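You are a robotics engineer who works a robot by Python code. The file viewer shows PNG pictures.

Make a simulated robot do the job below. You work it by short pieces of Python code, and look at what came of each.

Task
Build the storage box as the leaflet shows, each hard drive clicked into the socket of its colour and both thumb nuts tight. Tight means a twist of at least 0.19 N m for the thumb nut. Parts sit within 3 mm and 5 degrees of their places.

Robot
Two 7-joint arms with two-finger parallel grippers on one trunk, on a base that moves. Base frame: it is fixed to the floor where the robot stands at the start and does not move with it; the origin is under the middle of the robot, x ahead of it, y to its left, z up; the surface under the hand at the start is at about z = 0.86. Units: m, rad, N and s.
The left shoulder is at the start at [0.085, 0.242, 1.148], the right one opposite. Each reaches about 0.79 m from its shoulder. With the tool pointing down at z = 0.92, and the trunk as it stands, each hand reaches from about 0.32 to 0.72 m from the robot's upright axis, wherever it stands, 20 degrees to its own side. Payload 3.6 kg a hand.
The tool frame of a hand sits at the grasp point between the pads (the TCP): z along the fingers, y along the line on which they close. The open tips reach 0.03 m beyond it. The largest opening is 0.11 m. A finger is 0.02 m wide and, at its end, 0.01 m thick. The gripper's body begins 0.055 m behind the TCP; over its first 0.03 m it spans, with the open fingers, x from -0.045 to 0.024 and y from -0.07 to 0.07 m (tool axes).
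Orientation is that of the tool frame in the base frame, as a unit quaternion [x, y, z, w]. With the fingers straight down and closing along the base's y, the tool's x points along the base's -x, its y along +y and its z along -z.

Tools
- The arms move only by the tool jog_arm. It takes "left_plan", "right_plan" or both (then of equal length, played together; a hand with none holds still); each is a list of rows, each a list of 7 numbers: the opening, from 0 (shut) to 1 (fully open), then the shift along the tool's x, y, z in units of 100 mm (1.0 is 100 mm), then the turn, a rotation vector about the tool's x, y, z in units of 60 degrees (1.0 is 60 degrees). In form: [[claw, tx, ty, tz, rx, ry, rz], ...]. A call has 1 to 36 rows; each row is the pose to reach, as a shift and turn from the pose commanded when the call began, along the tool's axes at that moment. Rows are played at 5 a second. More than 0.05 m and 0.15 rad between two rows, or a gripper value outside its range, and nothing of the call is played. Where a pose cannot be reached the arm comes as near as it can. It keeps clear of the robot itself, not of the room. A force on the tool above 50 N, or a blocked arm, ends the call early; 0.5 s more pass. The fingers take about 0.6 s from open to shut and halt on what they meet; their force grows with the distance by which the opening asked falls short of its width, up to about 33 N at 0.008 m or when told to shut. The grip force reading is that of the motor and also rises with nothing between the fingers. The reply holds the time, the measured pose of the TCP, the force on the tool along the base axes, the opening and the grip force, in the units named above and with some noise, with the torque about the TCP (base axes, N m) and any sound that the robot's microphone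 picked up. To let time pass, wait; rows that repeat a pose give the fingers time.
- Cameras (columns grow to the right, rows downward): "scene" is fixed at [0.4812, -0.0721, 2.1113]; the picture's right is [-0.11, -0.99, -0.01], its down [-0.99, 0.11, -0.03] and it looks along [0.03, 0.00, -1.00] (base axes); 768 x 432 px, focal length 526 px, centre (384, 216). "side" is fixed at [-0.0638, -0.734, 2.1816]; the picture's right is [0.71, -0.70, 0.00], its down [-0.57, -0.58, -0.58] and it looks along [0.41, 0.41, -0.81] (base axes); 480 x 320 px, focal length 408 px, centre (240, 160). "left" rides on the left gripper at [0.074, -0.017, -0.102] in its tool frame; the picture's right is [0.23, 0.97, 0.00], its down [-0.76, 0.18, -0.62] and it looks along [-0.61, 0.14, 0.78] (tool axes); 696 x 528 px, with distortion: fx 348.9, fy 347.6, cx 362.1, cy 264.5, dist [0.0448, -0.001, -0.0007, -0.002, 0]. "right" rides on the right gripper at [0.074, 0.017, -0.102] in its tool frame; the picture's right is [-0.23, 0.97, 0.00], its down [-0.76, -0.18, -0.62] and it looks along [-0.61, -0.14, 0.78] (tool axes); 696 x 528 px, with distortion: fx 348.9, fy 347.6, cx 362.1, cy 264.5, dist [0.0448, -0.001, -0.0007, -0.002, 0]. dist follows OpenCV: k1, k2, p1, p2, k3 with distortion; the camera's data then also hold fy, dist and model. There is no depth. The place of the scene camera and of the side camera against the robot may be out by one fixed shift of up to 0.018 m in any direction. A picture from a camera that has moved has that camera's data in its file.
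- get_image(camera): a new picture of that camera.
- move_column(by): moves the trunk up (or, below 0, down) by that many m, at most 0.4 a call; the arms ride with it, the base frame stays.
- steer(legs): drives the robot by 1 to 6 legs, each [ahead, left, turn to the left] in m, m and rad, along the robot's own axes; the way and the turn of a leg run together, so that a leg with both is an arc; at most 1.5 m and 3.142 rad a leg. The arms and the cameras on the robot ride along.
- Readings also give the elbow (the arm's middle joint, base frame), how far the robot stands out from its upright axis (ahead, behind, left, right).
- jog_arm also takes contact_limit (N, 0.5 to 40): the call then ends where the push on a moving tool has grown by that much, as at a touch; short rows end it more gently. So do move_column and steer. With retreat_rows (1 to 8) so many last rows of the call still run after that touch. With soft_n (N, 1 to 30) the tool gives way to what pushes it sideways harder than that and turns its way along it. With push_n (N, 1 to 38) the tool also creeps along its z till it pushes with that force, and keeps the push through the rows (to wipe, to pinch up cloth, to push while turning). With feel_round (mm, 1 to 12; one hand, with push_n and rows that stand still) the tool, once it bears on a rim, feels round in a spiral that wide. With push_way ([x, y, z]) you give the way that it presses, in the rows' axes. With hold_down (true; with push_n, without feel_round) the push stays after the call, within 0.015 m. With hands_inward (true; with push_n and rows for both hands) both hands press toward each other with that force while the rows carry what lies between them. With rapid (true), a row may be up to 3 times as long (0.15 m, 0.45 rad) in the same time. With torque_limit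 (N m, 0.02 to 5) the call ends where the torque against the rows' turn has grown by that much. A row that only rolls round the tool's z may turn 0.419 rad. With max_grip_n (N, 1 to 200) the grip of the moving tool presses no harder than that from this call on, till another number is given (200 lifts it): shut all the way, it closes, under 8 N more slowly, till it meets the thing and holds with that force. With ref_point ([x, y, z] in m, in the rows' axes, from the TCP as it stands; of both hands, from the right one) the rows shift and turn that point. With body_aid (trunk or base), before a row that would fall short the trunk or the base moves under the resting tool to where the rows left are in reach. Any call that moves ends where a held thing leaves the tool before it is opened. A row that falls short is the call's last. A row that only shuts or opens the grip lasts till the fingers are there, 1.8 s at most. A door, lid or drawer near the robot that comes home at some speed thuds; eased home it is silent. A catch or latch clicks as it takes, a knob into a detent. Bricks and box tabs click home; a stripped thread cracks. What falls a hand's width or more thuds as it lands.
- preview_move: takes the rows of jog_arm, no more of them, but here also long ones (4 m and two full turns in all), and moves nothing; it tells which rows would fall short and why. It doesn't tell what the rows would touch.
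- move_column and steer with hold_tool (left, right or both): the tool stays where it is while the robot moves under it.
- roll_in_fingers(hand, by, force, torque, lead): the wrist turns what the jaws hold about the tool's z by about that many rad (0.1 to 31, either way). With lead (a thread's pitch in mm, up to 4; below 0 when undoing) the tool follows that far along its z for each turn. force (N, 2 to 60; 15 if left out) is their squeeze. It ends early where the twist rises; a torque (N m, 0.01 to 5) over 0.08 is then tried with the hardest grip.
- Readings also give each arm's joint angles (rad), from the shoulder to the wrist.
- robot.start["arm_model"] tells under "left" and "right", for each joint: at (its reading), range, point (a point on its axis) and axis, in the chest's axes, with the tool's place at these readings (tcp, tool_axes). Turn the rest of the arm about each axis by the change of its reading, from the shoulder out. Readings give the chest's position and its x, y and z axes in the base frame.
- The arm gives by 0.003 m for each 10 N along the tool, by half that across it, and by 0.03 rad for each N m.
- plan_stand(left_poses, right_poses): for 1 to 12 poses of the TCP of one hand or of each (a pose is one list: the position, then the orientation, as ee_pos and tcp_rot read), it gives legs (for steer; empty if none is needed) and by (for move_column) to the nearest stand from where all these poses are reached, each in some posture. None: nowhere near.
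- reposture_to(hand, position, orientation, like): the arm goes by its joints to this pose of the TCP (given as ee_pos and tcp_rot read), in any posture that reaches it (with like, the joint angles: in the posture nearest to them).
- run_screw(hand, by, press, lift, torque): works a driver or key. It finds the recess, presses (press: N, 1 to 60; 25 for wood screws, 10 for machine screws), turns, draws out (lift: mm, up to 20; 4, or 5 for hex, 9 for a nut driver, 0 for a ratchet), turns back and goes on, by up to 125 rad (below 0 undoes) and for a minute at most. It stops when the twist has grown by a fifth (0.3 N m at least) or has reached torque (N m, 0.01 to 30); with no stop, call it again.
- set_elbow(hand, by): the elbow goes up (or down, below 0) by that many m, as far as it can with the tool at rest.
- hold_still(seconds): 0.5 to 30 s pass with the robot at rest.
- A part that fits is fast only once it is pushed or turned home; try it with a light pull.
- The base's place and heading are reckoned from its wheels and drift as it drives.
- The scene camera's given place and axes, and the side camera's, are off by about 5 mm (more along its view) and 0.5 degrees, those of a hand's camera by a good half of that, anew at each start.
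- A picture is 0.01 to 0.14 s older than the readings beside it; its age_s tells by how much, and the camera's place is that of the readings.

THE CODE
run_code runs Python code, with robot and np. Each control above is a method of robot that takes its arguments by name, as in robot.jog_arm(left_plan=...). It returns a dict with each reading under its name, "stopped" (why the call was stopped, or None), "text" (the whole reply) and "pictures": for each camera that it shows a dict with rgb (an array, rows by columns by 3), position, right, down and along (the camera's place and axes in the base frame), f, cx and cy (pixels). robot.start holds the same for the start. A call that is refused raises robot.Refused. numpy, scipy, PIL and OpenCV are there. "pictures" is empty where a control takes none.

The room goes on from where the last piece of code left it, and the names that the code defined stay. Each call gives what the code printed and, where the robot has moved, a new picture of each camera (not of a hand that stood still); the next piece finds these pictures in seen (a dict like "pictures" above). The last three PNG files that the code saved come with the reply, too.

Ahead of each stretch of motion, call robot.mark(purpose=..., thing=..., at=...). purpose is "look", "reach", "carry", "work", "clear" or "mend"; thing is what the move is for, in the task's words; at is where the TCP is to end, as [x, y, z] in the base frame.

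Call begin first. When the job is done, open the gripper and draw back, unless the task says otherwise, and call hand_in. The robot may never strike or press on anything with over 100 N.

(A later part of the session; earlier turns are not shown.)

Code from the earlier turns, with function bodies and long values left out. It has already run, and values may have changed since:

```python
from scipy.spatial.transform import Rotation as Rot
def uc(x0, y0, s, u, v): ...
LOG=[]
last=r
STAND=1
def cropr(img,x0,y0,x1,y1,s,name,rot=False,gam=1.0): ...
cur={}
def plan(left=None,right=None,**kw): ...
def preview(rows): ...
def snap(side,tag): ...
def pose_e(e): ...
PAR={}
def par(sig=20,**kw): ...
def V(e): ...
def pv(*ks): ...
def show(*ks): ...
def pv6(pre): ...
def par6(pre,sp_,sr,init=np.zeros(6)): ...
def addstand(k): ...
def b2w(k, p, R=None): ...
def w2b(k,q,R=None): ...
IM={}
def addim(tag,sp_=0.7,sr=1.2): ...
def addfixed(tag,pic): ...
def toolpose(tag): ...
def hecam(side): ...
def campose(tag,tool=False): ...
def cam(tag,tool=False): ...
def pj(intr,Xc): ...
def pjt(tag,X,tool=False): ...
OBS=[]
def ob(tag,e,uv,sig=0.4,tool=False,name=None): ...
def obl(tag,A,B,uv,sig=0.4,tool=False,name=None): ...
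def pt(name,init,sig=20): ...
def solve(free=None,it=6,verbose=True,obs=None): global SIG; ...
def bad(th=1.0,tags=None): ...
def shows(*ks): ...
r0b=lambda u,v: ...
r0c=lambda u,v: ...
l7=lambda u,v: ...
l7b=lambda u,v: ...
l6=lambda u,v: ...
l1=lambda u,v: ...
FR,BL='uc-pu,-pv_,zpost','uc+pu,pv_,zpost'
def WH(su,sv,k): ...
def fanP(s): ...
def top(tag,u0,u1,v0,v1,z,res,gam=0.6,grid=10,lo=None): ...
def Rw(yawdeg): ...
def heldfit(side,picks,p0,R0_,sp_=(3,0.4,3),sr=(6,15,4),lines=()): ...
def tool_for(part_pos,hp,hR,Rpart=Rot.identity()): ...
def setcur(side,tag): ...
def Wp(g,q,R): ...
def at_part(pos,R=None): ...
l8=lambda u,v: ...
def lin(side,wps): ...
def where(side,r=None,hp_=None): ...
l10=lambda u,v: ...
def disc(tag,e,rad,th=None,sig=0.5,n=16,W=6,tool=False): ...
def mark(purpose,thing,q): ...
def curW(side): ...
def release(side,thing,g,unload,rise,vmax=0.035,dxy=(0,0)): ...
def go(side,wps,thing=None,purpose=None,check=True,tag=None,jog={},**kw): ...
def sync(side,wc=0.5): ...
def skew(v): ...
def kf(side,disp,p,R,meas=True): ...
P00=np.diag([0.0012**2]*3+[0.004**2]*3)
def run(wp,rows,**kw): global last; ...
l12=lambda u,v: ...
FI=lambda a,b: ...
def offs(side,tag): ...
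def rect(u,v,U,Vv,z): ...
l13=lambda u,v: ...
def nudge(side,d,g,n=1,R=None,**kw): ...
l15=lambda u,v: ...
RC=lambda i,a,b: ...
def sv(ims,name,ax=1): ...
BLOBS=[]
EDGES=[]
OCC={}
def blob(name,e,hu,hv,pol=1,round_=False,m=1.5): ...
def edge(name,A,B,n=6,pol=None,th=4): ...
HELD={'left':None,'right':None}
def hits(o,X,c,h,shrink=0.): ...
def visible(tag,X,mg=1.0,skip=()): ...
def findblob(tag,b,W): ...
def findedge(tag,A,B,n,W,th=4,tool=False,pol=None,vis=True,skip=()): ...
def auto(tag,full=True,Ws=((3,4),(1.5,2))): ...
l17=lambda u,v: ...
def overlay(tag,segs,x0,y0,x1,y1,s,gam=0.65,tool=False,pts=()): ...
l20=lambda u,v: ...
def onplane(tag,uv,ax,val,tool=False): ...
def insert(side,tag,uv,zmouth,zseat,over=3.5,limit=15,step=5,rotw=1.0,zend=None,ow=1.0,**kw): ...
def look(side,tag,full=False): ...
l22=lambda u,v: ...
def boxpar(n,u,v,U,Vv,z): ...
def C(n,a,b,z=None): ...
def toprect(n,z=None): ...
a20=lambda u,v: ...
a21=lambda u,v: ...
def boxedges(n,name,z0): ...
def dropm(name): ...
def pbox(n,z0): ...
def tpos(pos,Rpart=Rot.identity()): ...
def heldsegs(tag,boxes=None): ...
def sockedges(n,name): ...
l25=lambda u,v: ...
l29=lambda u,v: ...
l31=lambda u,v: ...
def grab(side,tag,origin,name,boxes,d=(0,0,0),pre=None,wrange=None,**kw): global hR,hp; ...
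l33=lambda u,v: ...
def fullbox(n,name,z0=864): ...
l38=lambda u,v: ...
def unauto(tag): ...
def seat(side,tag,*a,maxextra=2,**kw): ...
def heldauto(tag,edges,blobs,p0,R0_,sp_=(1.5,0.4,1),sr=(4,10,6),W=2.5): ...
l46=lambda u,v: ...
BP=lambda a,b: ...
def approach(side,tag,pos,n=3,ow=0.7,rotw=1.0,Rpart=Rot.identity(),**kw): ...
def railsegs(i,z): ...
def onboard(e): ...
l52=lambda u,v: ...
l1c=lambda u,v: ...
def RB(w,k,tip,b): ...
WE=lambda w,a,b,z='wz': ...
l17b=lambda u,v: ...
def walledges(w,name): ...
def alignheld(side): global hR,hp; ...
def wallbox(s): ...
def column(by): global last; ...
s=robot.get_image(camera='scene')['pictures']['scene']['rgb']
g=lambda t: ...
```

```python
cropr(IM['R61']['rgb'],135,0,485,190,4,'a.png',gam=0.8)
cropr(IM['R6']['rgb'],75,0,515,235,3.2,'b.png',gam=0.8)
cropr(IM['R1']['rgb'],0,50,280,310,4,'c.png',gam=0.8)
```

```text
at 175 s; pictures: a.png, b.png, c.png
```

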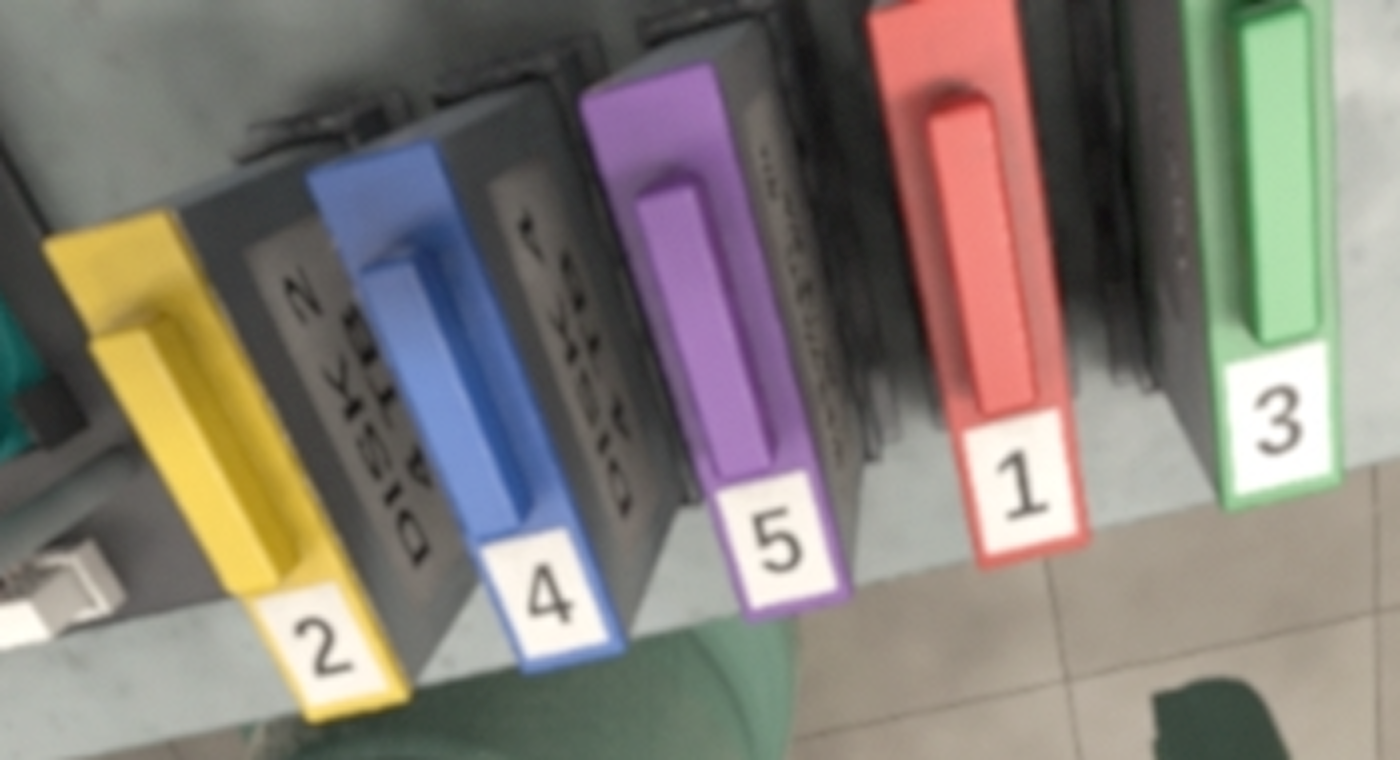

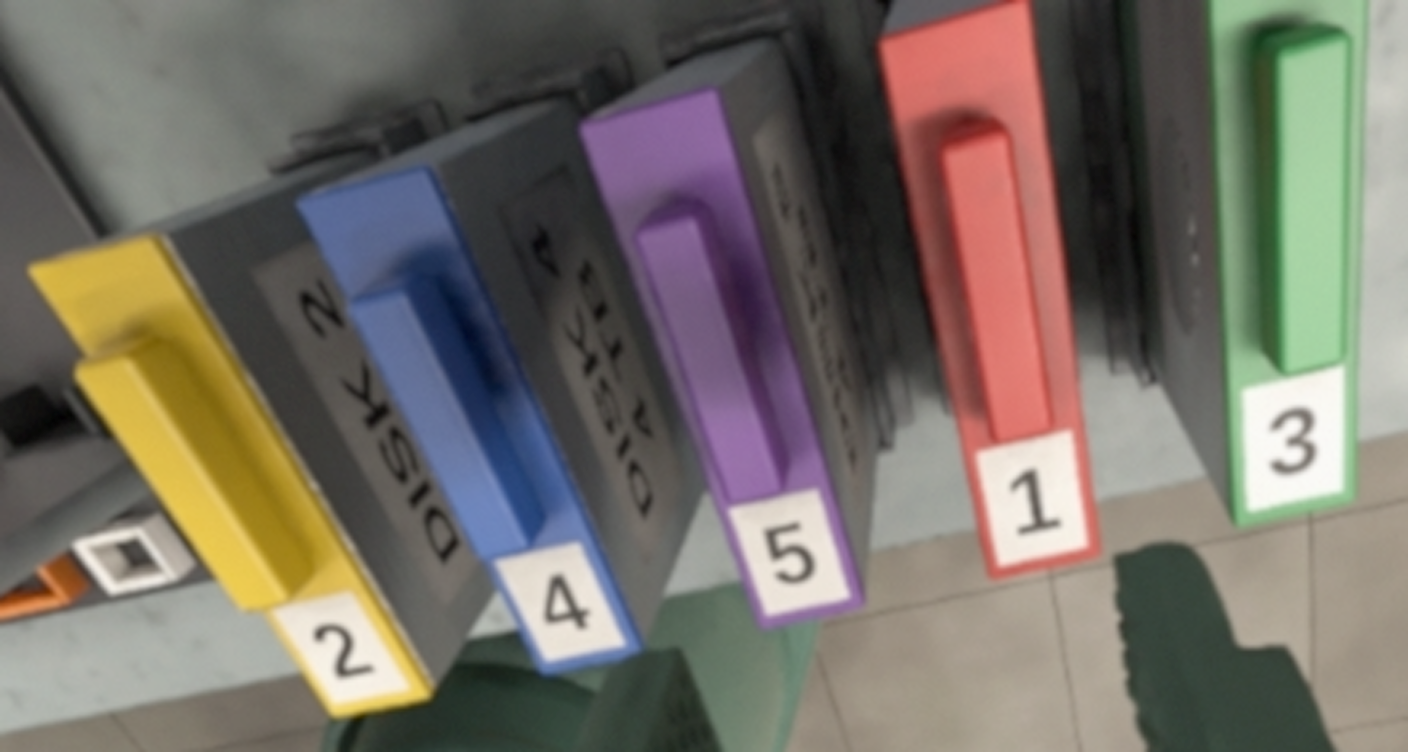

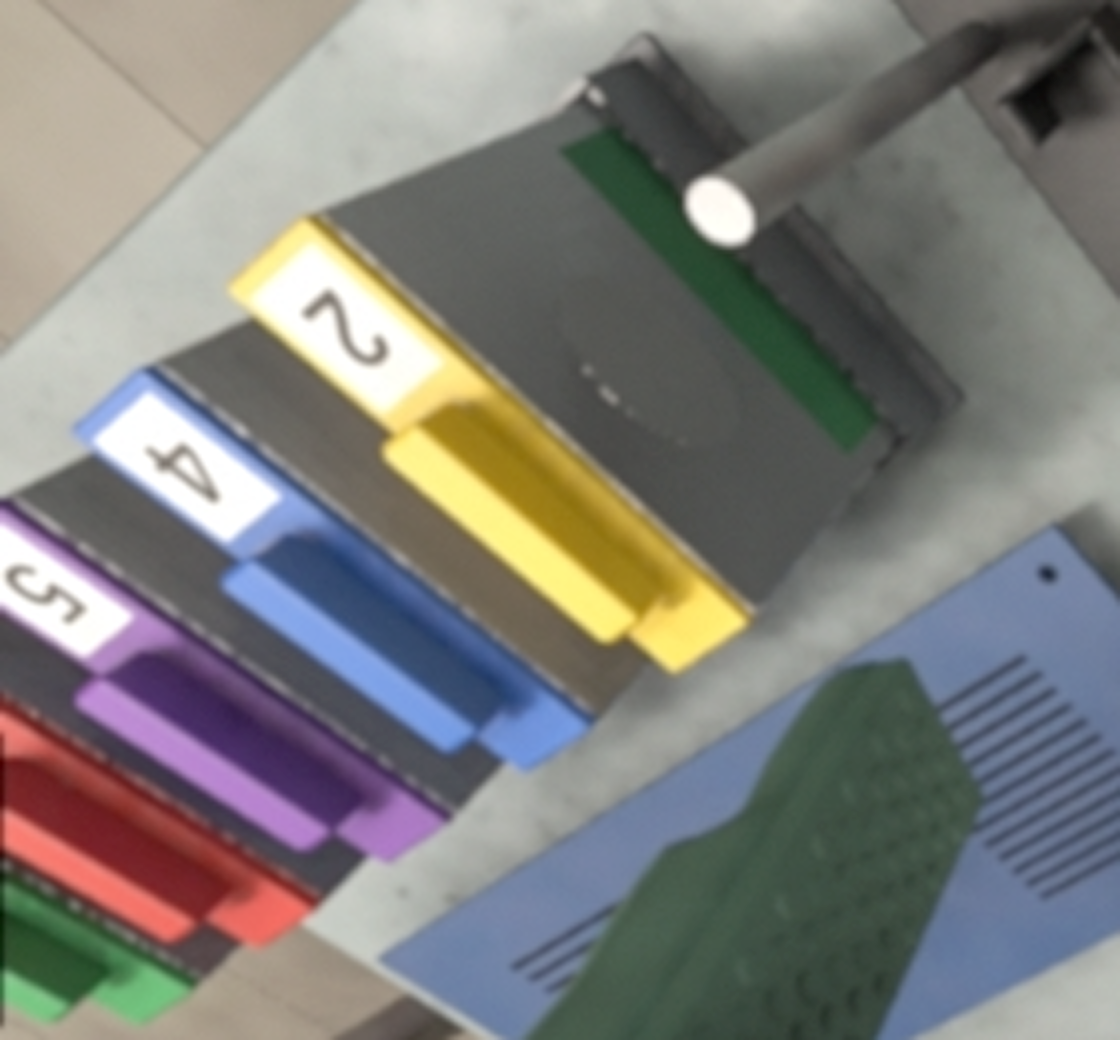

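```python
DV={1:-437,2:-266,3:-490,4:-323,5:-380}
par(dU=50.5,dV=12.8,dz=1004,dhu=5,dhU=25,dhV=5,dhz=1018)
for k,v in DV.items(): par(**{f'k{k}u':-36,f'k{k}v':v})
DC=lambda k,a,b,z='dz':f'k{k}u+{a}*dU,k{k}v+{b}*dV,{z}'
DH=lambda k,a,b,z='dhz':f'k{k}u+dhu+{a}*dhU,k{k}v+{b}*dhV,{z}'
cn=dict(FL=(1,1),FR=(1,-1),NL=(-1,1),NR=(-1,-1))
def dobs(tag,crop,caps,hs,sig=0.6):
    for k,d in caps.items():
        for c,uv in d.items(): ob(tag,DC(k,*cn[c]),uc(*crop,*uv),sig)
    for k,d in hs.items():
        for c,uv in d.items(): ob(tag,DH(k,*cn[c]),uc(*crop,*uv),sig*1.5)
dobs('R61',(135,0,4),{2:dict(FL=(45,243),FR=(168,209),NL=(309,722),NR=(410,699)),4:dict(FL=(306,175),FR=(434,140),NL=(526,673),NR=(626,651)),5:dict(FL=(581,101),FR=(712,63),NL=(749,619),NR=(851,598)),1:dict(FL=(867,15),NL=(984,570),NR=(1090,543)),3:dict(NL=(1227,509),NR=(1340,485))},
 {2:dict(FL=(90,343),FR=(142,328),NL=(230,595),NR=(277,585)),4:dict(FL=(360,273),FR=(411,259),NL=(472,541),NR=(520,530)),5:dict(FL=(637,198),FR=(693,184),NL=(723,480),NR=(772,470)),1:dict(FL=(929,112),FR=(988,97),NL=(983,415),NR=(1035,405)),3:dict(FL=(1240,20),FR=(1305,6),NL=(1260,343),NR=(1316,332))})
dobs('R6',(75,0,3.2),{2:dict(FL=(29,268),FR=(158,236),NL=(333,717),NR=(430,699)),4:dict(FL=(298,203),FR=(428,166),NL=(545,674),NR=(640,652)),5:dict(FL=(582,124),FR=(717,89),NL=(764,630),NR=(863,605)),1:dict(FL=(880,41),FR=(1028,1),NL=(991,580),NR=(1100,554)),3:dict(NL=(1237,528),NR=(1354,501))},
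 {2:dict(FL=(76,372),FR=(130,356),NL=(243,611),NR=(288,601)),4:dict(FL=(352,303),FR=(408,289),NL=(483,560),NR=(530,548)),5:dict(FL=(637,234),FR=(693,217),NL=(734,503),NR=(782,492)),1:dict(FL=(943,149),FR=(1005,131),NL=(996,441),NR=(1050,430)),3:dict(FL=(1279,52),FR=(1348,35),NL=(1285,375),NR=(1343,362))})
dobs('R1',(0,50,4),{2:dict(NL=(307,217),NR=(228,290),FL=(748,622),FR=(678,676)),4:dict(NL=(143,368),NR=(74,432),FL=(590,722),FR=(525,771)),5:dict(FL=(447,820),FR=(390,862)),1:dict(FL=(314,908),FR=(262,948)),3:dict(FL=(192,988),FR=(143,1025))},
 {2:dict(NL=(408,432),NR=(382,457),FL=(634,622),FR=(607,646)),4:dict(NL=(243,565),NR=(219,586),FL=(478,735),FR=(452,754)),5:dict(NL=(98,683),NR=(74,703),FL=(328,834),FR=(302,853)),1:dict(FL=(195,925),FR=(172,943))})
print(FR,BL)
ob('R61',FR,(78.8,172.8),0.7)
solve(); bad(1.2,['R61','R6','R1'])
DK=['dU','dV','dz','dhu','dhU','dhV','dhz']+[f'k{k}{a}' for k in DV for a in 'uv']
shows(*DK); shows(*['heright%d'%i for i in range(6)])
fing=lambda w:[s for b in(-1,1) for s in [(f'fx+fa,{b}*({w/2}+fd),fz',f'fx-fa,{b}*({w/2}+fd),fz'),(f'fx+fa,{b}*({w/2}+fd),fz',f'fx+fa,{b}*({w/2}+fd),-10'),(f'fx-fa,{b}*({w/2}+fd),fz',f'fx-fa,{b}*({w/2}+fd),-10')]]
print([(o['tag'],o['name'],o['uv']) for o in OBS if o['tool'] and o['n'][0]==1])
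sv([overlay('R61',[],240,160,340,280,7,tool=True,pts=[a for s in fing(54.9) for a in s]),overlay('R61',[],400,150,500,270,7,tool=True,pts=[a for s in fing(54.9) for a in s])],'a.png')
sv([overlay('R1',[],170,190,270,310,7,tool=True,pts=[a for s in fing(109.9) for a in s]),overlay('R1',[],470,135,570,255,7,tool=True,pts=[a for s in fing(109.9) for a in s])],'b.png')
sv([overlay('L0',[],130,135,230,255,7,tool=True,pts=[a for s in fing(109.9) for a in s]),overlay('L0',[],460,190,560,310,7,tool=True,pts=[a for s in fing(109.9) for a in s])],'c.png')
```

```text
uc-pu,-pv_,zpost uc+pu,pv_,zpost
n 1547 cost 606.5 last step 0.004
[('R1', '-PU,-PV,zp', np.float64(-1.2)), ('R61', 'k1u+-1*dU,k1v+1*dV,dz', np.float64(-1.3)), ('R6', 'k2u+1*dU,k2v+-1*dV,dz', np.float64(-1.2)), ('R6', 'k4u+dhu+1*dhU,k4v+-1*dhV,d', np.float64(-1.6)), ('R1', 'k4u+1*dU,k4v+1*dV,dz', np.float64(1.3)), ('R1', 'k2u+dhu+-1*dhU,k2v+1*dhV,d', np.float64(1.7)), ('R1', 'k4u+dhu+-1*dhU,k4v+1*dhV,d', np.float64(1.8)), ('R1', 'k4u+dhu+1*dhU,k4v+-1*dhV,d', np.float64(-1.3))]
dU=50.40(0.12), dV=12.66(0.08), dz=1004.15(0.49), dhu=10.22(0.11), dhU=24.97(0.09), dhV=5.24(0.09), dhz=1020.60(0.50), k1u=-34.59(0.34), k1v=-425.10(0.62), k2u=-34.77(0.24), k2v=-260.27(0.34), k3u=-34.59(0.40), k3v=-480.17(0.72), k4u=-34.79(0.27), k4v=-315.21(0.43), k5u=-34.77(0.31), k5v=-370.23(0.52)
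heright0=-1.60(0.59), heright1=1.17(0.67), heright2=-0.44(0.60), heright3=3.68(1.00), heright4=-2.46(1.17), heright5=0.08(1.09)
[('L0', 'fx+1*fa,-1*(54.949999999999996+fd),fz', array([217.    , 147.4286])), ('L0', 'fx+-1*fa,-1*(54.949999999999996+fd),fz', array([218.2857, 194.2857])), ('L0', 'fx+1*fa,1*(54.949999999999996+fd),fz', array([496.7143, 207.7143])), ('L0', 'fx+-1*fa,1*(54.949999999999996+fd),fz', array([475.8571, 245.4286])), ('L0', 'fx+1*fa,-1*(27.650000000000002+fd),fz', array([290.5   , 163.6818])), ('L0', 'fx+1*fa,1*(27.650000000000002+fd),fz', array([433.9545, 195.1364])), ('L0', 'fx+-1*fa,1*(27.650000000000002+fd),fz', array([418.3182, 235.3182])), ('L0', 'fx+1*fa,-1*(19.900000000000002+fd),fz', array([312.125, 169.125])), ('L0', 'fx+1*fa,1*(19.900000000000002+fd),fz', array([415.375, 191.125])), ('L0', 'fx+-1*fa,1*(19.900000000000002+fd),fz', array([400.875, 232.875]))]
at 175 s; pictures: a.png, b.png, c.png
```

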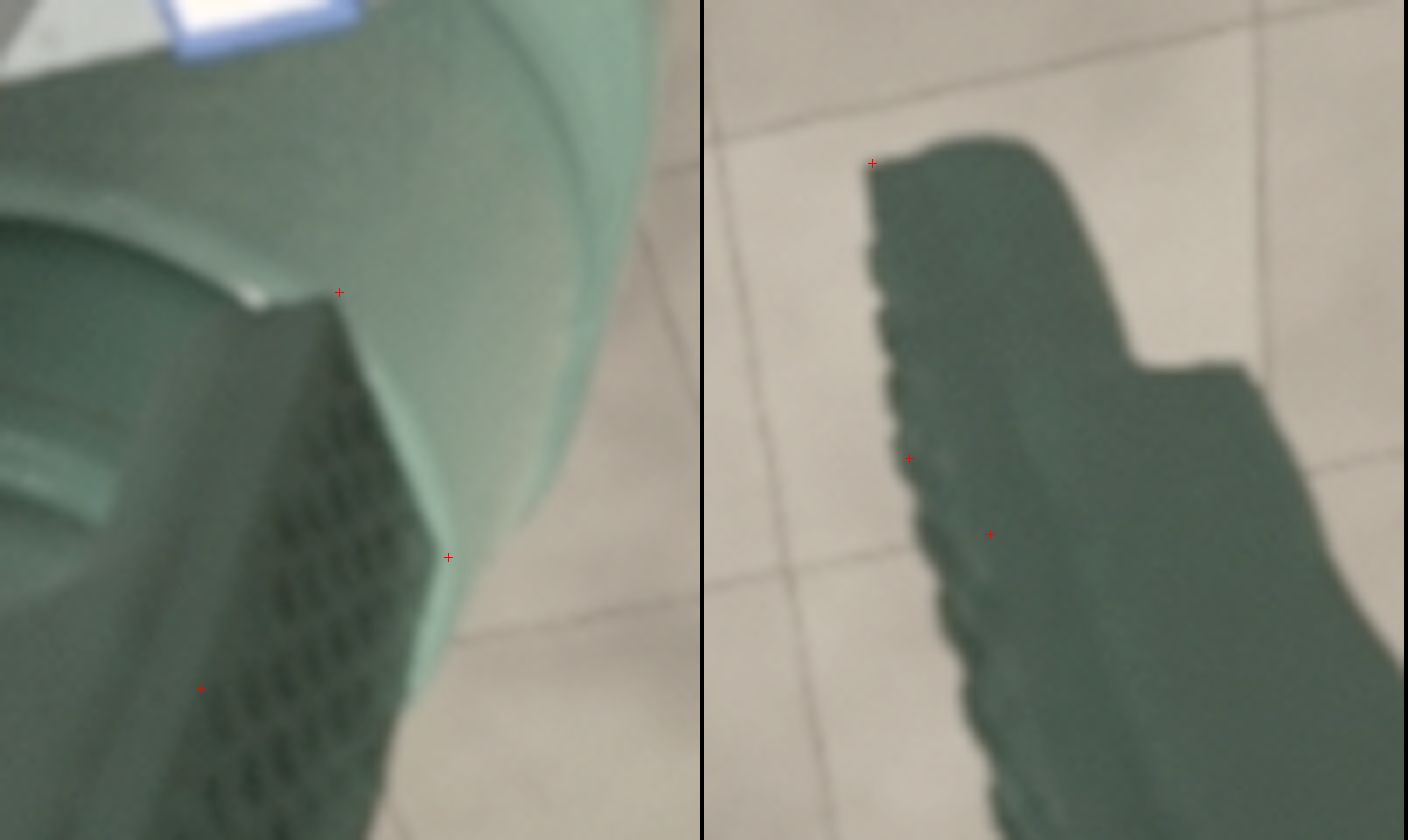

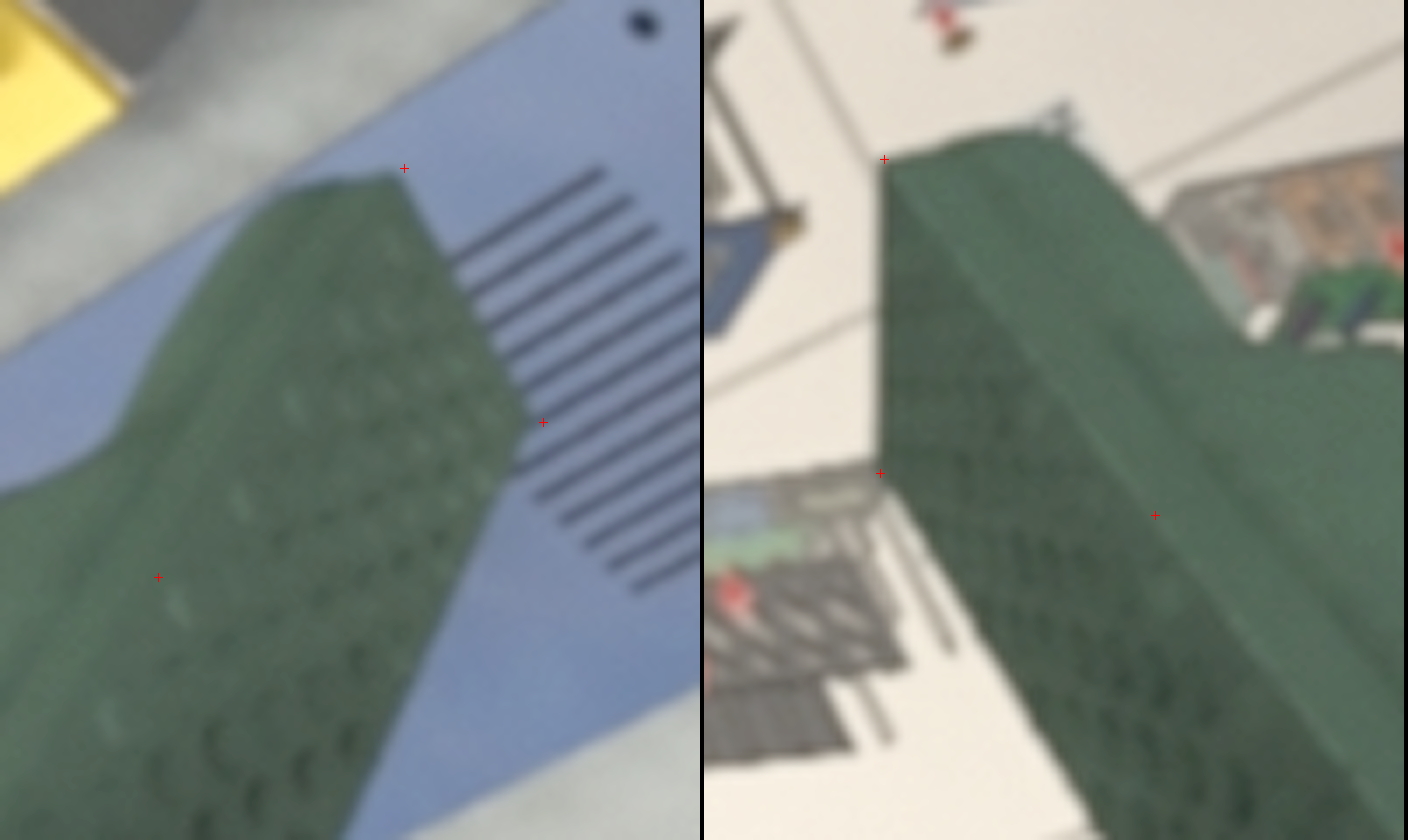

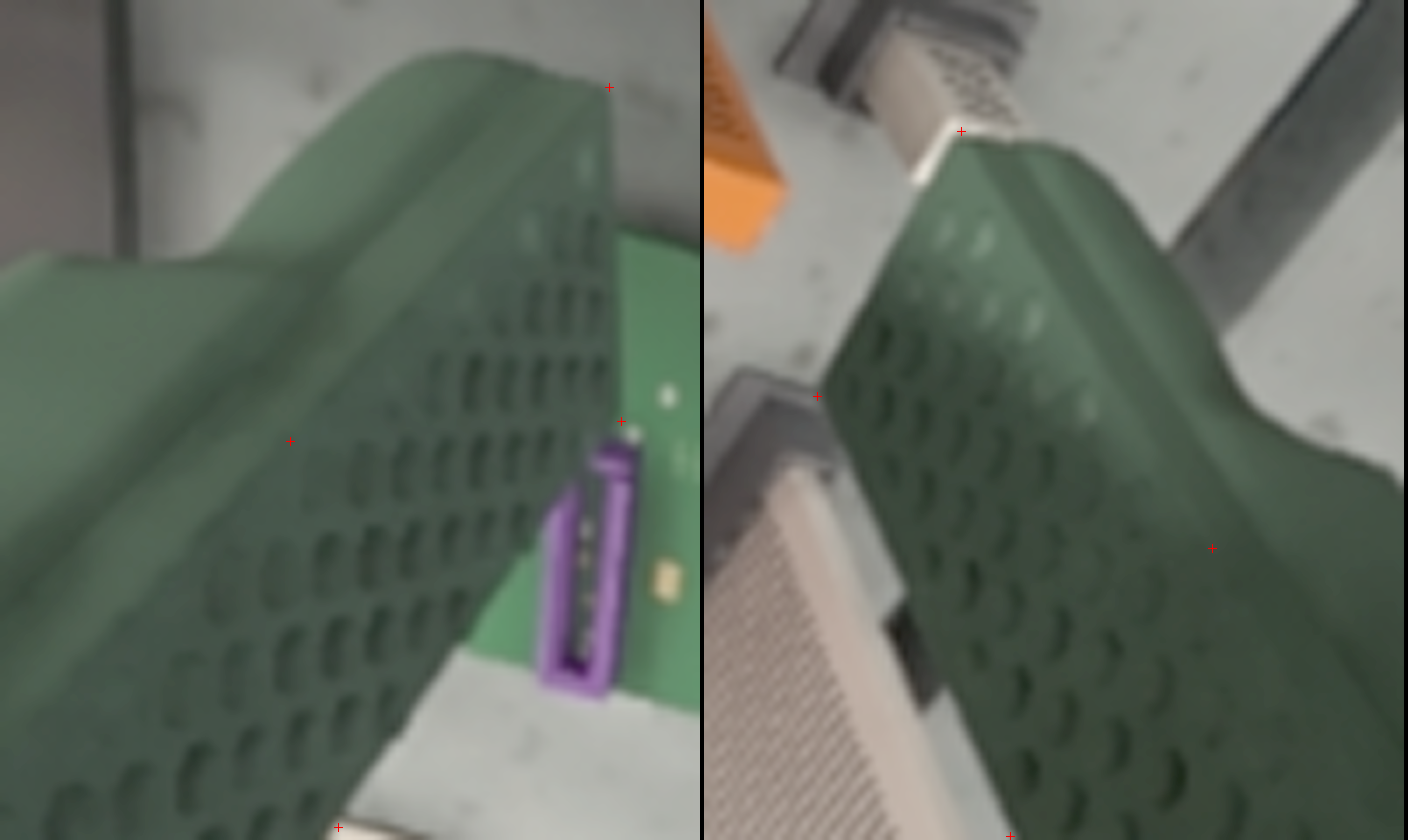

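```python
def fob(tag,w,a,b,uv): ob(tag,f'fx+{a}*fa,{b}*({w/2}+fd),fz',uv,0.5,tool=True)
fob('R61',54.9,1,-1,uc(240,160,7,333,293)); fob('R61',54.9,-1,-1,uc(240,160,7,438,552)); fob('R61',54.9,1,1,uc(400,150,7,160,165))
fob('R1',109.9,1,-1,uc(170,190,7,398,172)); fob('R1',109.9,-1,-1,uc(170,190,7,533,420)); fob('R1',109.9,1,1,uc(470,135,7,176,160)); fob('R1',109.9,-1,1,uc(470,135,7,173,474))
solve(); shows(*DK); shows(*['heright%d'%i for i in range(6)]); shows('fa','fd','fx','fz')
shows('wFu','wFv','wBu','wBv','wz','wL','rbw','rbd','wT','rbz','b2u','b2v','b2z','uc','vc','zstud','zpost','pu','pv_')
print([(e['name'],e['A'],e['B']) for e in EDGES]); print([b['name'] for b in BLOBS]); print(OCC.keys())
```

```text
n 1561 cost 610.9 last step 0.004
dU=50.42(0.10), dV=12.67(0.08), dz=1004.02(0.46), dhu=10.22(0.11), dhU=24.98(0.09), dhV=5.25(0.09), dhz=1020.47(0.48), k1u=-34.60(0.32), k1v=-425.28(0.44), k2u=-34.78(0.23), k2v=-260.35(0.28), k3u=-34.59(0.37), k3v=-480.36(0.52), k4u=-34.80(0.26), k4v=-315.33(0.32), k5u=-34.77(0.29), k5v=-370.39(0.38)
heright0=-1.72(0.30), heright1=1.58(0.19), heright2=-0.26(0.40), heright3=4.10(0.90), heright4=-2.43(1.10), heright5=0.09(0.94)
fa=9.82(0.07), fd=1.05(0.13), fx=0.14(0.29), fz=29.08(0.49)
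wFu=158.11(0.30), wFv=399.92(0.26), wBu=211.89(0.33), wBv=399.77(0.27), wz=989.48(0.42), wL=108.93(0.24), rbw=3.87(0.04), rbd=11.76(0.07), wT=1.75(0.05), rbz=-1.45(0.18), b2u=14.91(0.14), b2v=20.25(0.23), b2z=878.95(0.41), uc=15.07(0.13), vc=20.09(0.08), zstud=1050.11(0.58), zpost=1038.36(0.39), pu=59.93(0.11), pv_=162.04(0.15)
[('plate', 'PU,-PV+10,zp', 'PU,PV-10,zp'), ('plate', '-PU+5,PV,zp', 'PU-5,PV,zp'), ('plate', '-PU+5,-PV,zp', 'PU-5,-PV,zp'), ('batt', 'bpu+-1*baU,bpv+-1*baV,bpz', 'bpu+-1*baU,bpv+1*baV,bpz'), ('batt', 'bpu+-1*baU,bpv+-1*baV,bpz', 'bpu+1*baU,bpv+-1*baV,bpz'), ('batt', 'bpu+-1*baU,bpv+1*baV,bpz', 'bpu-baU,bpv+baV,890'), ('board2', 'b2u+-1*(bU),b2v+-1*(bV),b2z', 'b2u+-1*(bU),b2v+1*(bV),b2z'), ('board2', 'b2u+-1*(bU),b2v+1*(bV),b2z', 'b2u+1*(bU),b2v+1*(bV),b2z'), ('board2', 'b2u+1*(bU),b2v+1*(bV),b2z', 'b2u+1*(bU),b2v+-1*(bV),b2z'), ('board2', 'b2u+1*(bU),b2v+-1*(bV),b2z', 'b2u+-1*(bU),b2v+-1*(bV),b2z')]
['wh', 'wh', 'wh', 'wh', 'wh', 'wh', 'wh', 'wh', 'wh', 'wh', 'wh', 'wh', 'lid', 'board2', 'board2', 'pin', 'pin']
dict_keys(['post-1-1', 'post-11', 'post1-1', 'post11', 'fan', 'filter', 'card', 'display', 'white', 'or2', 'or1', 'batt', 'wallF', 'ribF-100', 'ribF-60', 'ribF-20', 'ribF20', 'ribF60', 'ribF100', 'wallB', 'ribB-100', 'ribB-60', 'ribB-20', 'ribB20', 'ribB60', 'ribB100'])
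at 175 s; pictures: none, as the robot has not moved
```

```python
RL=Rot.from_euler('x',-40,degrees=True)*Rw(-90)
GU=3.0
gp=np.array([PAR['k1u'][0]+GU,PAR['k1v'][0],1040.])
wp,rows=plan(left=[Wp(0.5,(45,150,1125),Rot.from_euler('x',-15,degrees=True)*Rw(-90)),Wp(1.0,(15,305,1105),RL)],right=[Wp(0.26,gp+[0,0,45],-180),Wp(0.26,gp,-180)])
print(len(rows['left_plan']),preview(rows))
for s in wp:
    for g_,p,R in wp[s]: print(s,round(g_,2),b2w(STAND,p).round(0))
```

```text
10 every row is in reach
left 0.17 [  66.   37. 1118.]
left 0.26 [  61.   66. 1120.]
left 0.36 [  54.  101. 1122.]
left 0.46 [  48.  136. 1123.]
left 0.57 [  41.  170. 1122.]
left 0.68 [  34.  205. 1118.]
left 0.79 [  28.  239. 1113.]
left 0.9 [  21.  274. 1109.]
left 0.97 [  17.  296. 1106.]
left 1.0 [  15.  305. 1105.]
right 0.48 [ -43. -407. 1210.]
right 0.45 [ -41. -410. 1192.]
right 0.41 [ -39. -413. 1170.]
right 0.37 [ -37. -416. 1148.]
right 0.33 [ -35. -419. 1126.]
right 0.3 [ -33. -422. 1104.]
right 0.27 [ -32. -424. 1082.]
right 0.26 [ -32. -425. 1060.]
right 0.26 [ -32. -425. 1046.]
right 0.26 [ -32. -425. 1040.]
at 175 s; pictures: scene, side
```

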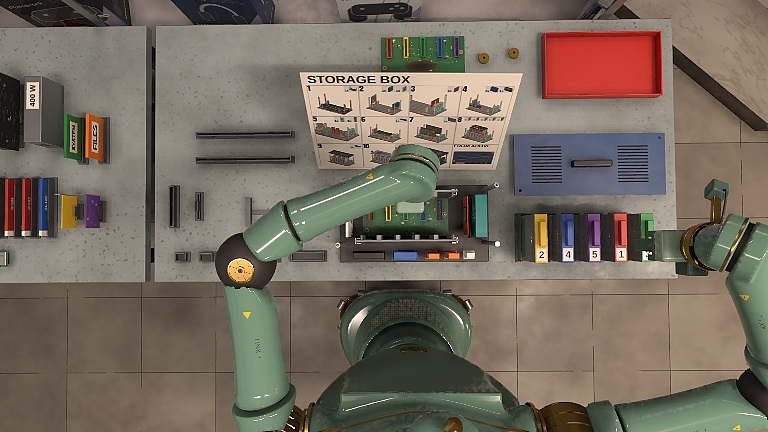

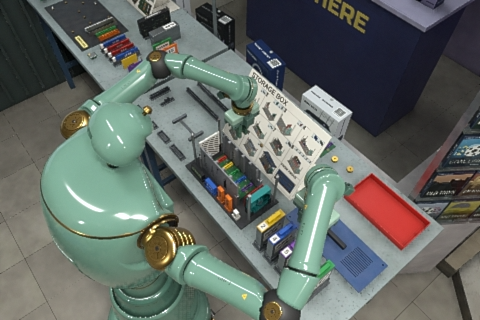

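```python
mark('reach','hard drive 1 (red)',gp)
r=run(wp,rows)
snap('right','R62'); addim('R62'); snap('left','L62'); addim('L62')
def dsegs(k): return [(DC(k,*a),DC(k,*b)) for a,b in(((-1,-1),(-1,1)),((-1,1),(1,1)),((1,1),(1,-1)),((1,-1),(-1,-1)))]+[(DH(k,*a),DH(k,*b)) for a,b in(((-1,-1),(-1,1)),((-1,1),(1,1)),((1,1),(1,-1)),((1,-1),(-1,-1)))]
sv([overlay('R62',[s for k in DV for s in dsegs(k)],50,0,696,320,2.1)],'a.png')
cropr(IM['L62']['rgb'],150,0,600,320,3,'b.png',gam=0.7,rot=True)
```

```text
left t=177.2 stop=None at [  15.   305.5 1107.6] err [-0.   0.5  2.6] rot [ 3.  -0.7  3.1] F [ 0.6  0.1 -0.5] M [-0.01  0.01 -0.03] w 109.9 gf 0.1
   q [ 1.51  1.28 -1.26  1.78  2.65 -1.64 -0.59]
right t=177.2 stop=None at [ -31.3 -422.9 1041.4] err [0.3 2.3 1.4] rot [ 1.2  0.4 -0.6] F [ 0.  -0.4  1.2] M [ 0.   -0.03 -0.02] w 28.9 gf 0.1
   q [ 1.8   1.42 -1.67  1.95 -2.17  1.92 -0.1 ]
at 177 s; pictures: scene, right, left, side, a.png, b.png
```

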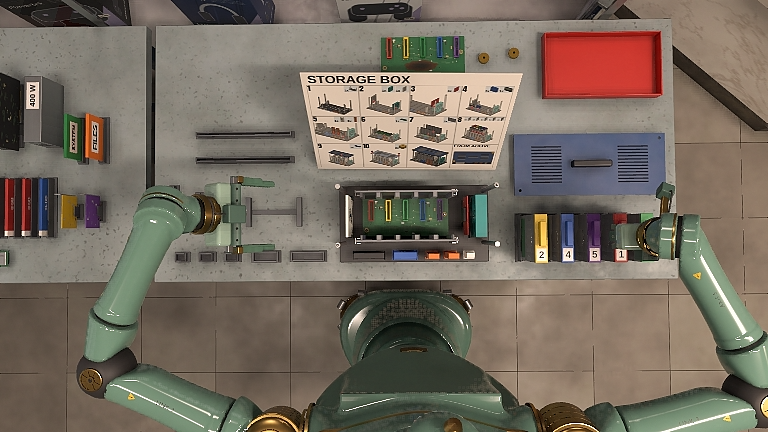

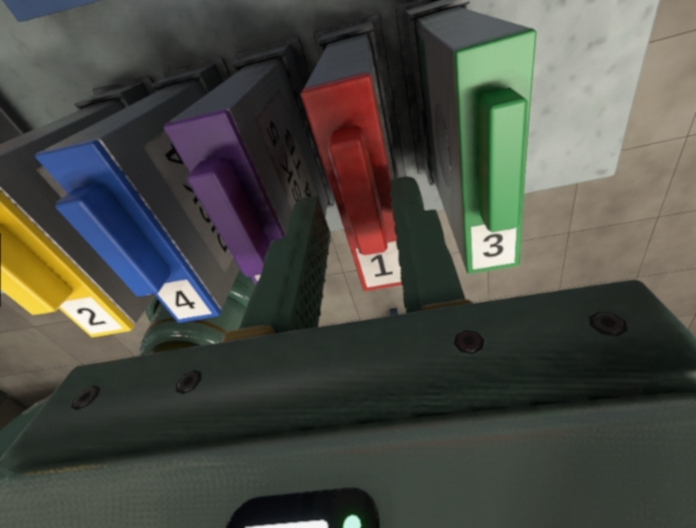

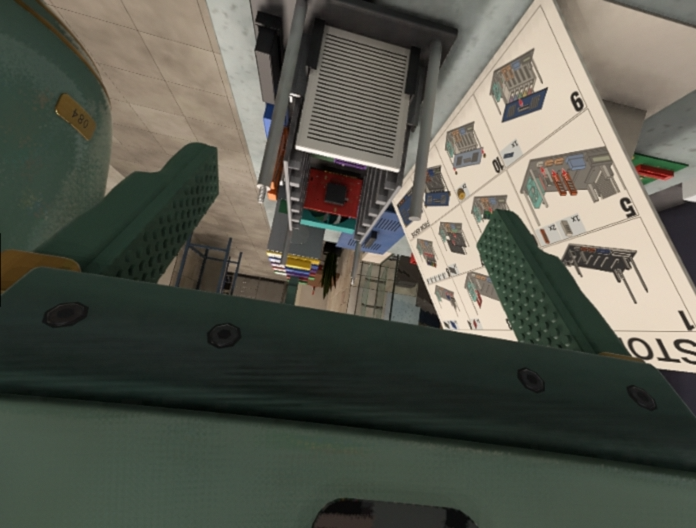

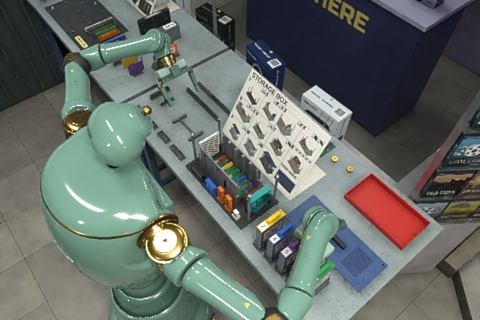

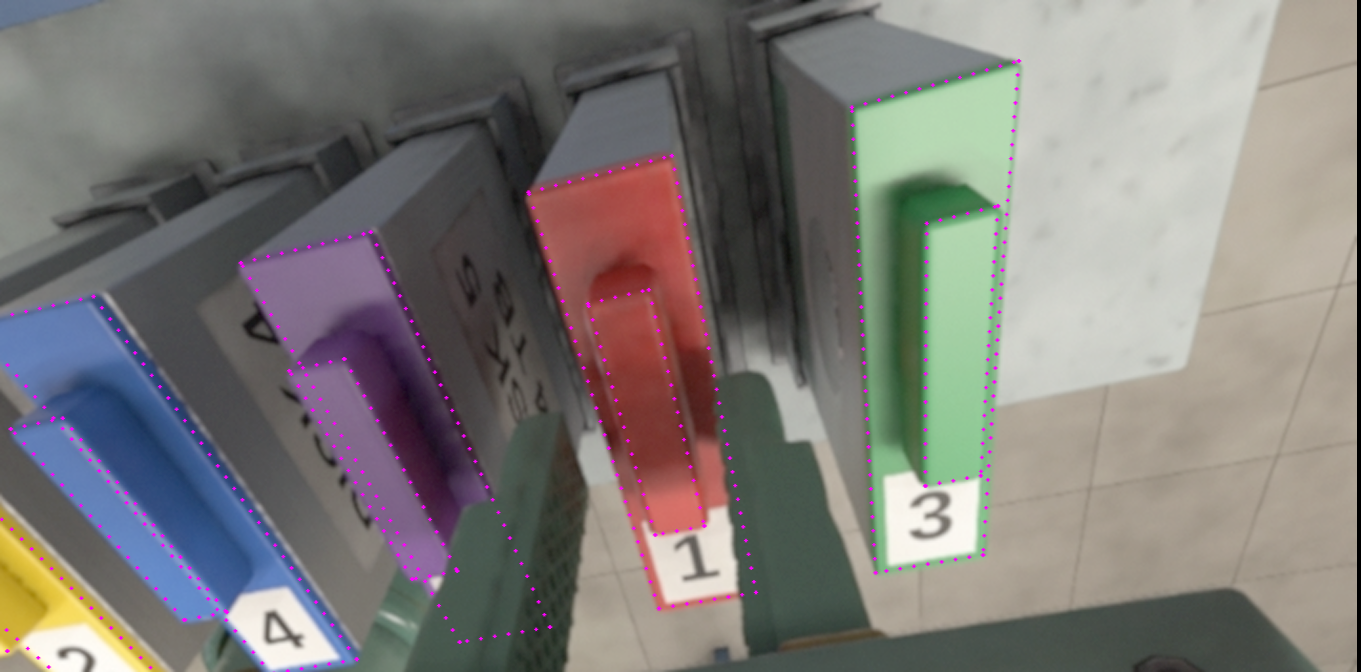

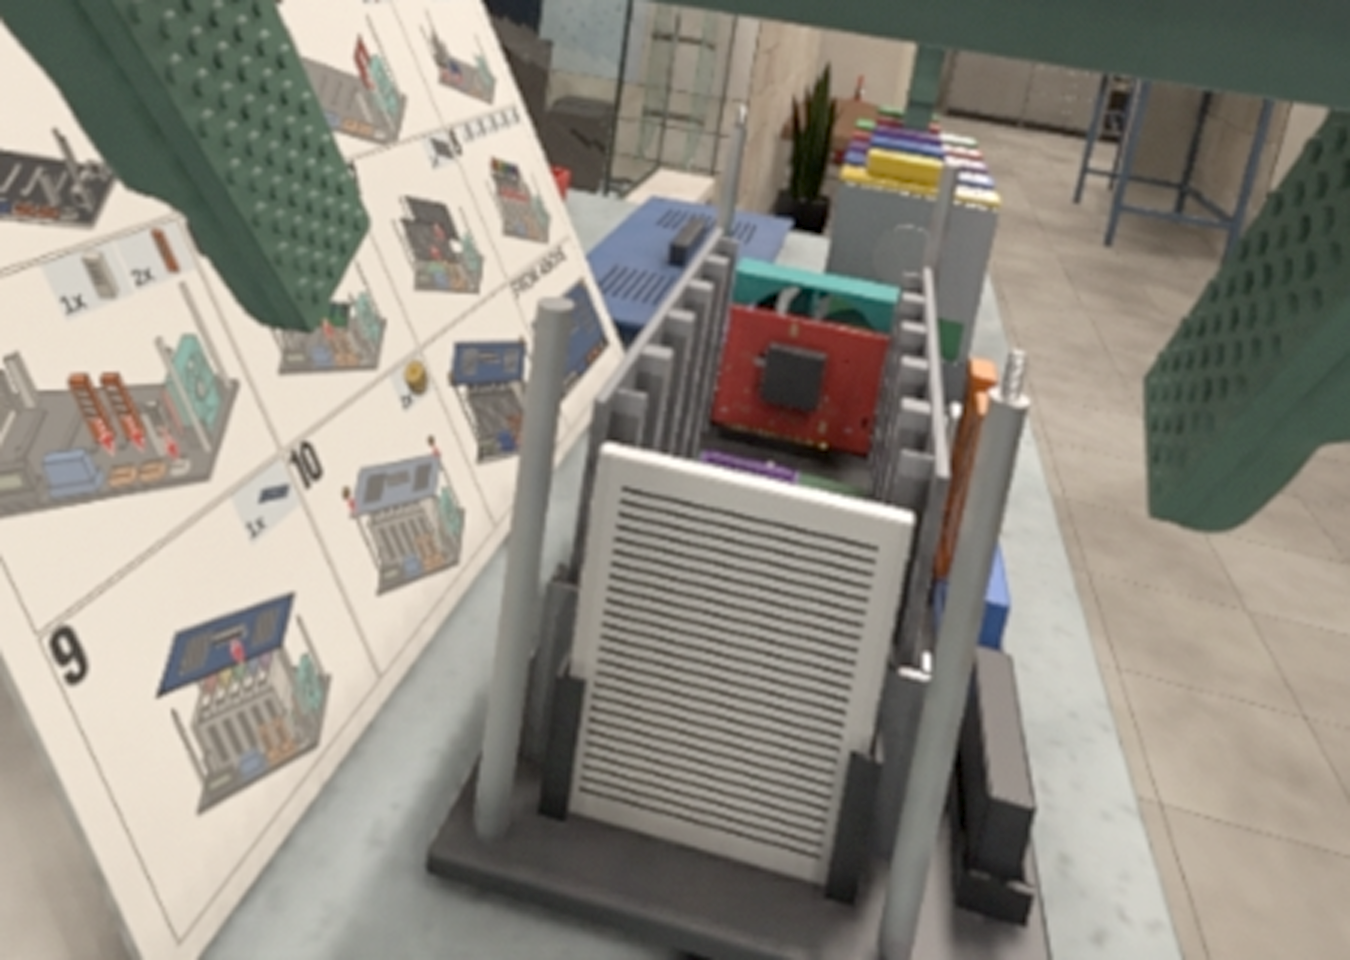

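```python
def addk(k):
    dropm(f'k{k}'); dropm(f'kh{k}')
    c=pv(f'k{k}u',f'k{k}v','dz'); OCC[f'k{k}']=(np.array([c[0],c[1],(c[2]+864)/2]),np.array([50.4,12.7,(c[2]-864)/2])); OCC[f'kh{k}']=(c+[10.2,0,8.2],np.array([25,5.2,8.2]))
    edge(f'k{k}',DC(k,1,-1),DC(k,1,1),4); 
    for b in(-1,1): edge(f'k{k}',DC(k,-0.4,b),DC(k,1,b),5)
for k in DV: addk(k)
dobs('R62',(50,0,2.1),{3:dict(FL=(852,106),FR=(1020,62),NL=(877,573),NR=(987,553)),1:dict(FL=(528,190),FR=(674,155),NL=(662,609)),5:dict(FL=(240,263),FR=(374,231)),4:dict(FR=(97,295),NR=(358,659))},{},0.7)
auto('R62',True); bad(1.0,['R62']); shows(*DK); print(curW('right')[0])
sv([overlay('R62',[s for k in DV for s in dsegs(k)],270,0,560,300,4.5)],'a.png')
```

```text
R62: 0 blobs 49 edge pts, rms 0.90 out 13; tool [ -31.13 -422.8  1040.64] +- [0.06 0.07 0.11] xyz-rot [ -1.08  -1.1  179.92] d [ 0.2  0.1 -0.7 -0.2  0.7 -0.7]
[('R62', 'k3u+1*dU,k3v+1*dV,dz', np.float64(1.8)), ('R62', 'k3u+1*dU,k3v+-1*dV,dz', np.float64(1.0)), ('R62', 'k3u+-1*dU,k3v+-1*dV,dz', np.float64(1.9)), ('R62', 'k1u+1*dU,k1v+1*dV,dz', np.float64(2.6)), ('R62', 'k1u+1*dU,k1v+-1*dV,dz', np.float64(-1.1)), ('R62', 'k1u+1*dU,k1v+-1*dV,dz', np.float64(1.6)), ('R62', 'k1u+-1*dU,k1v+1*dV,dz', np.float64(-1.7)), ('R62', 'k5u+1*dU,k5v+1*dV,dz', np.float64(1.5)), ('R62', 'k5u+1*dU,k5v+-1*dV,dz', np.float64(-2.3)), ('R62', 'k5u+1*dU,k5v+-1*dV,dz', np.float64(2.1)), ('R62', 'k4u+1*dU,k4v+-1*dV,dz', np.float64(-2.8)), ('R62', 'k4u+1*dU,k4v+-1*dV,dz', np.float64(2.3)), ('R62', 'k4u+-1*dU,k4v+-1*dV,dz', np.float64(-1.0)), ('R62', 'k4u+-1*dU,k4v+-1*dV,dz', np.float64(1.4))]
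dU=50.34(0.09), dV=12.69(0.04), dz=1004.28(0.43), dhu=10.18(0.11), dhU=24.98(0.09), dhV=5.24(0.09), dhz=1020.60(0.45), k1u=-34.71(0.29), k1v=-425.13(0.37), k2u=-34.84(0.22), k2v=-260.25(0.26), k3u=-34.74(0.32), k3v=-480.46(0.43), k4u=-34.85(0.25), k4v=-315.23(0.28), k5u=-34.86(0.27), k5v=-370.22(0.32)
[ -31.4717 -423.7462 1040.7994]
at 177 s; pictures: a.png
```

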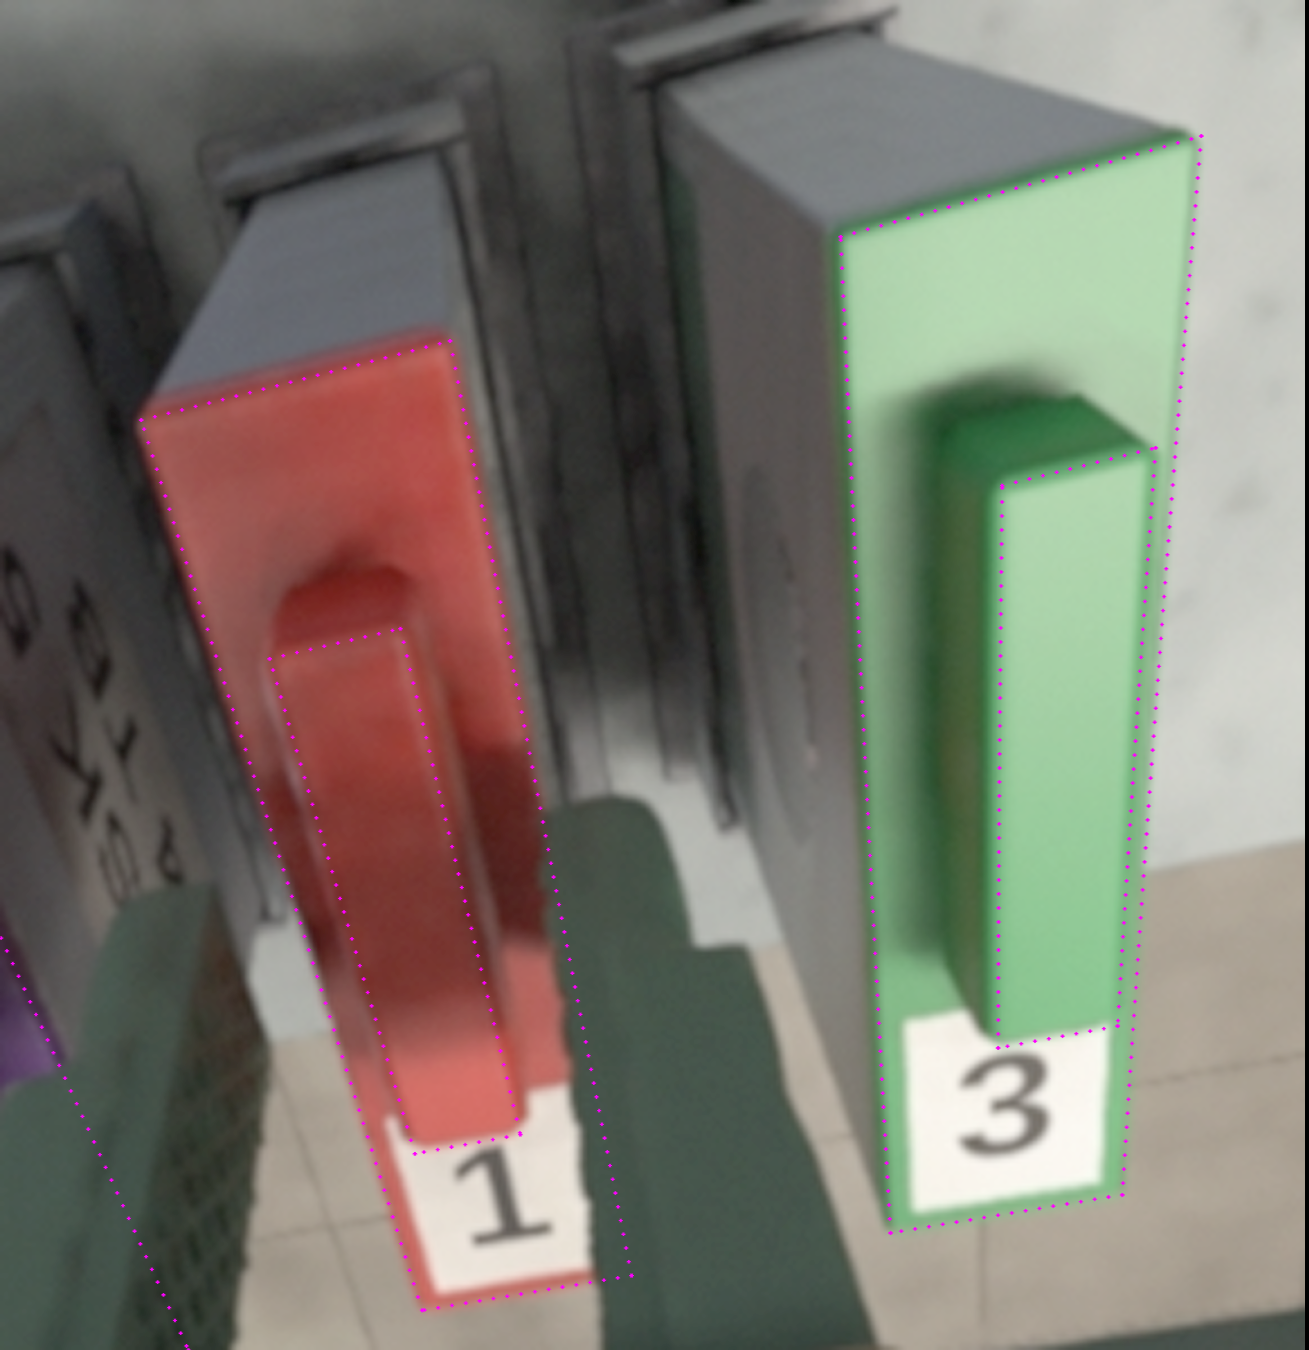

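```python
DB=[((0,0,74),(50.4,12.7,66)),((10.2,0,148.2),(25,5.2,8.2))]
ok=grab('right','R63','k1u,k1v,dz-140','k1',DB,d=(-0.3,-1.2,-5),pre=0.2,wrange=(6,13)); dropm('kh1'); print(ok)
alignheld('right')
sv([overlay('R63',[s for k in DV for s in dsegs(k)],270,0,560,300,4)],'a.png')
```

```text
right t=178.3 stop=None at [ -32.4 -425.1 1035.6] err [-0.6 -0.2 -0.2] rot [ 0.8  2.5 -1. ] F [-1.3 -0.7  2. ] M [ 0.   -0.03  0.02] w 12.7 gf 33.5
   q [ 1.78  1.43 -1.67  1.94 -2.17  1.9  -0.1 ]
R63: 0 blobs 44 edge pts, rms 0.47 out 3; tool [ -31.92 -424.71 1035.3 ] +- [0.06 0.07 0.12] xyz-rot [ -3.5   -2.66 179.91] d [ 0.5  0.4 -0.3  1.1  0.1 -0.2]
  in hand [ -2.34   1.02 171.03]
True
  in-hand turn [-3.5  2.7 -1.6]
at 178 s; pictures: scene, right, side, a.png
```

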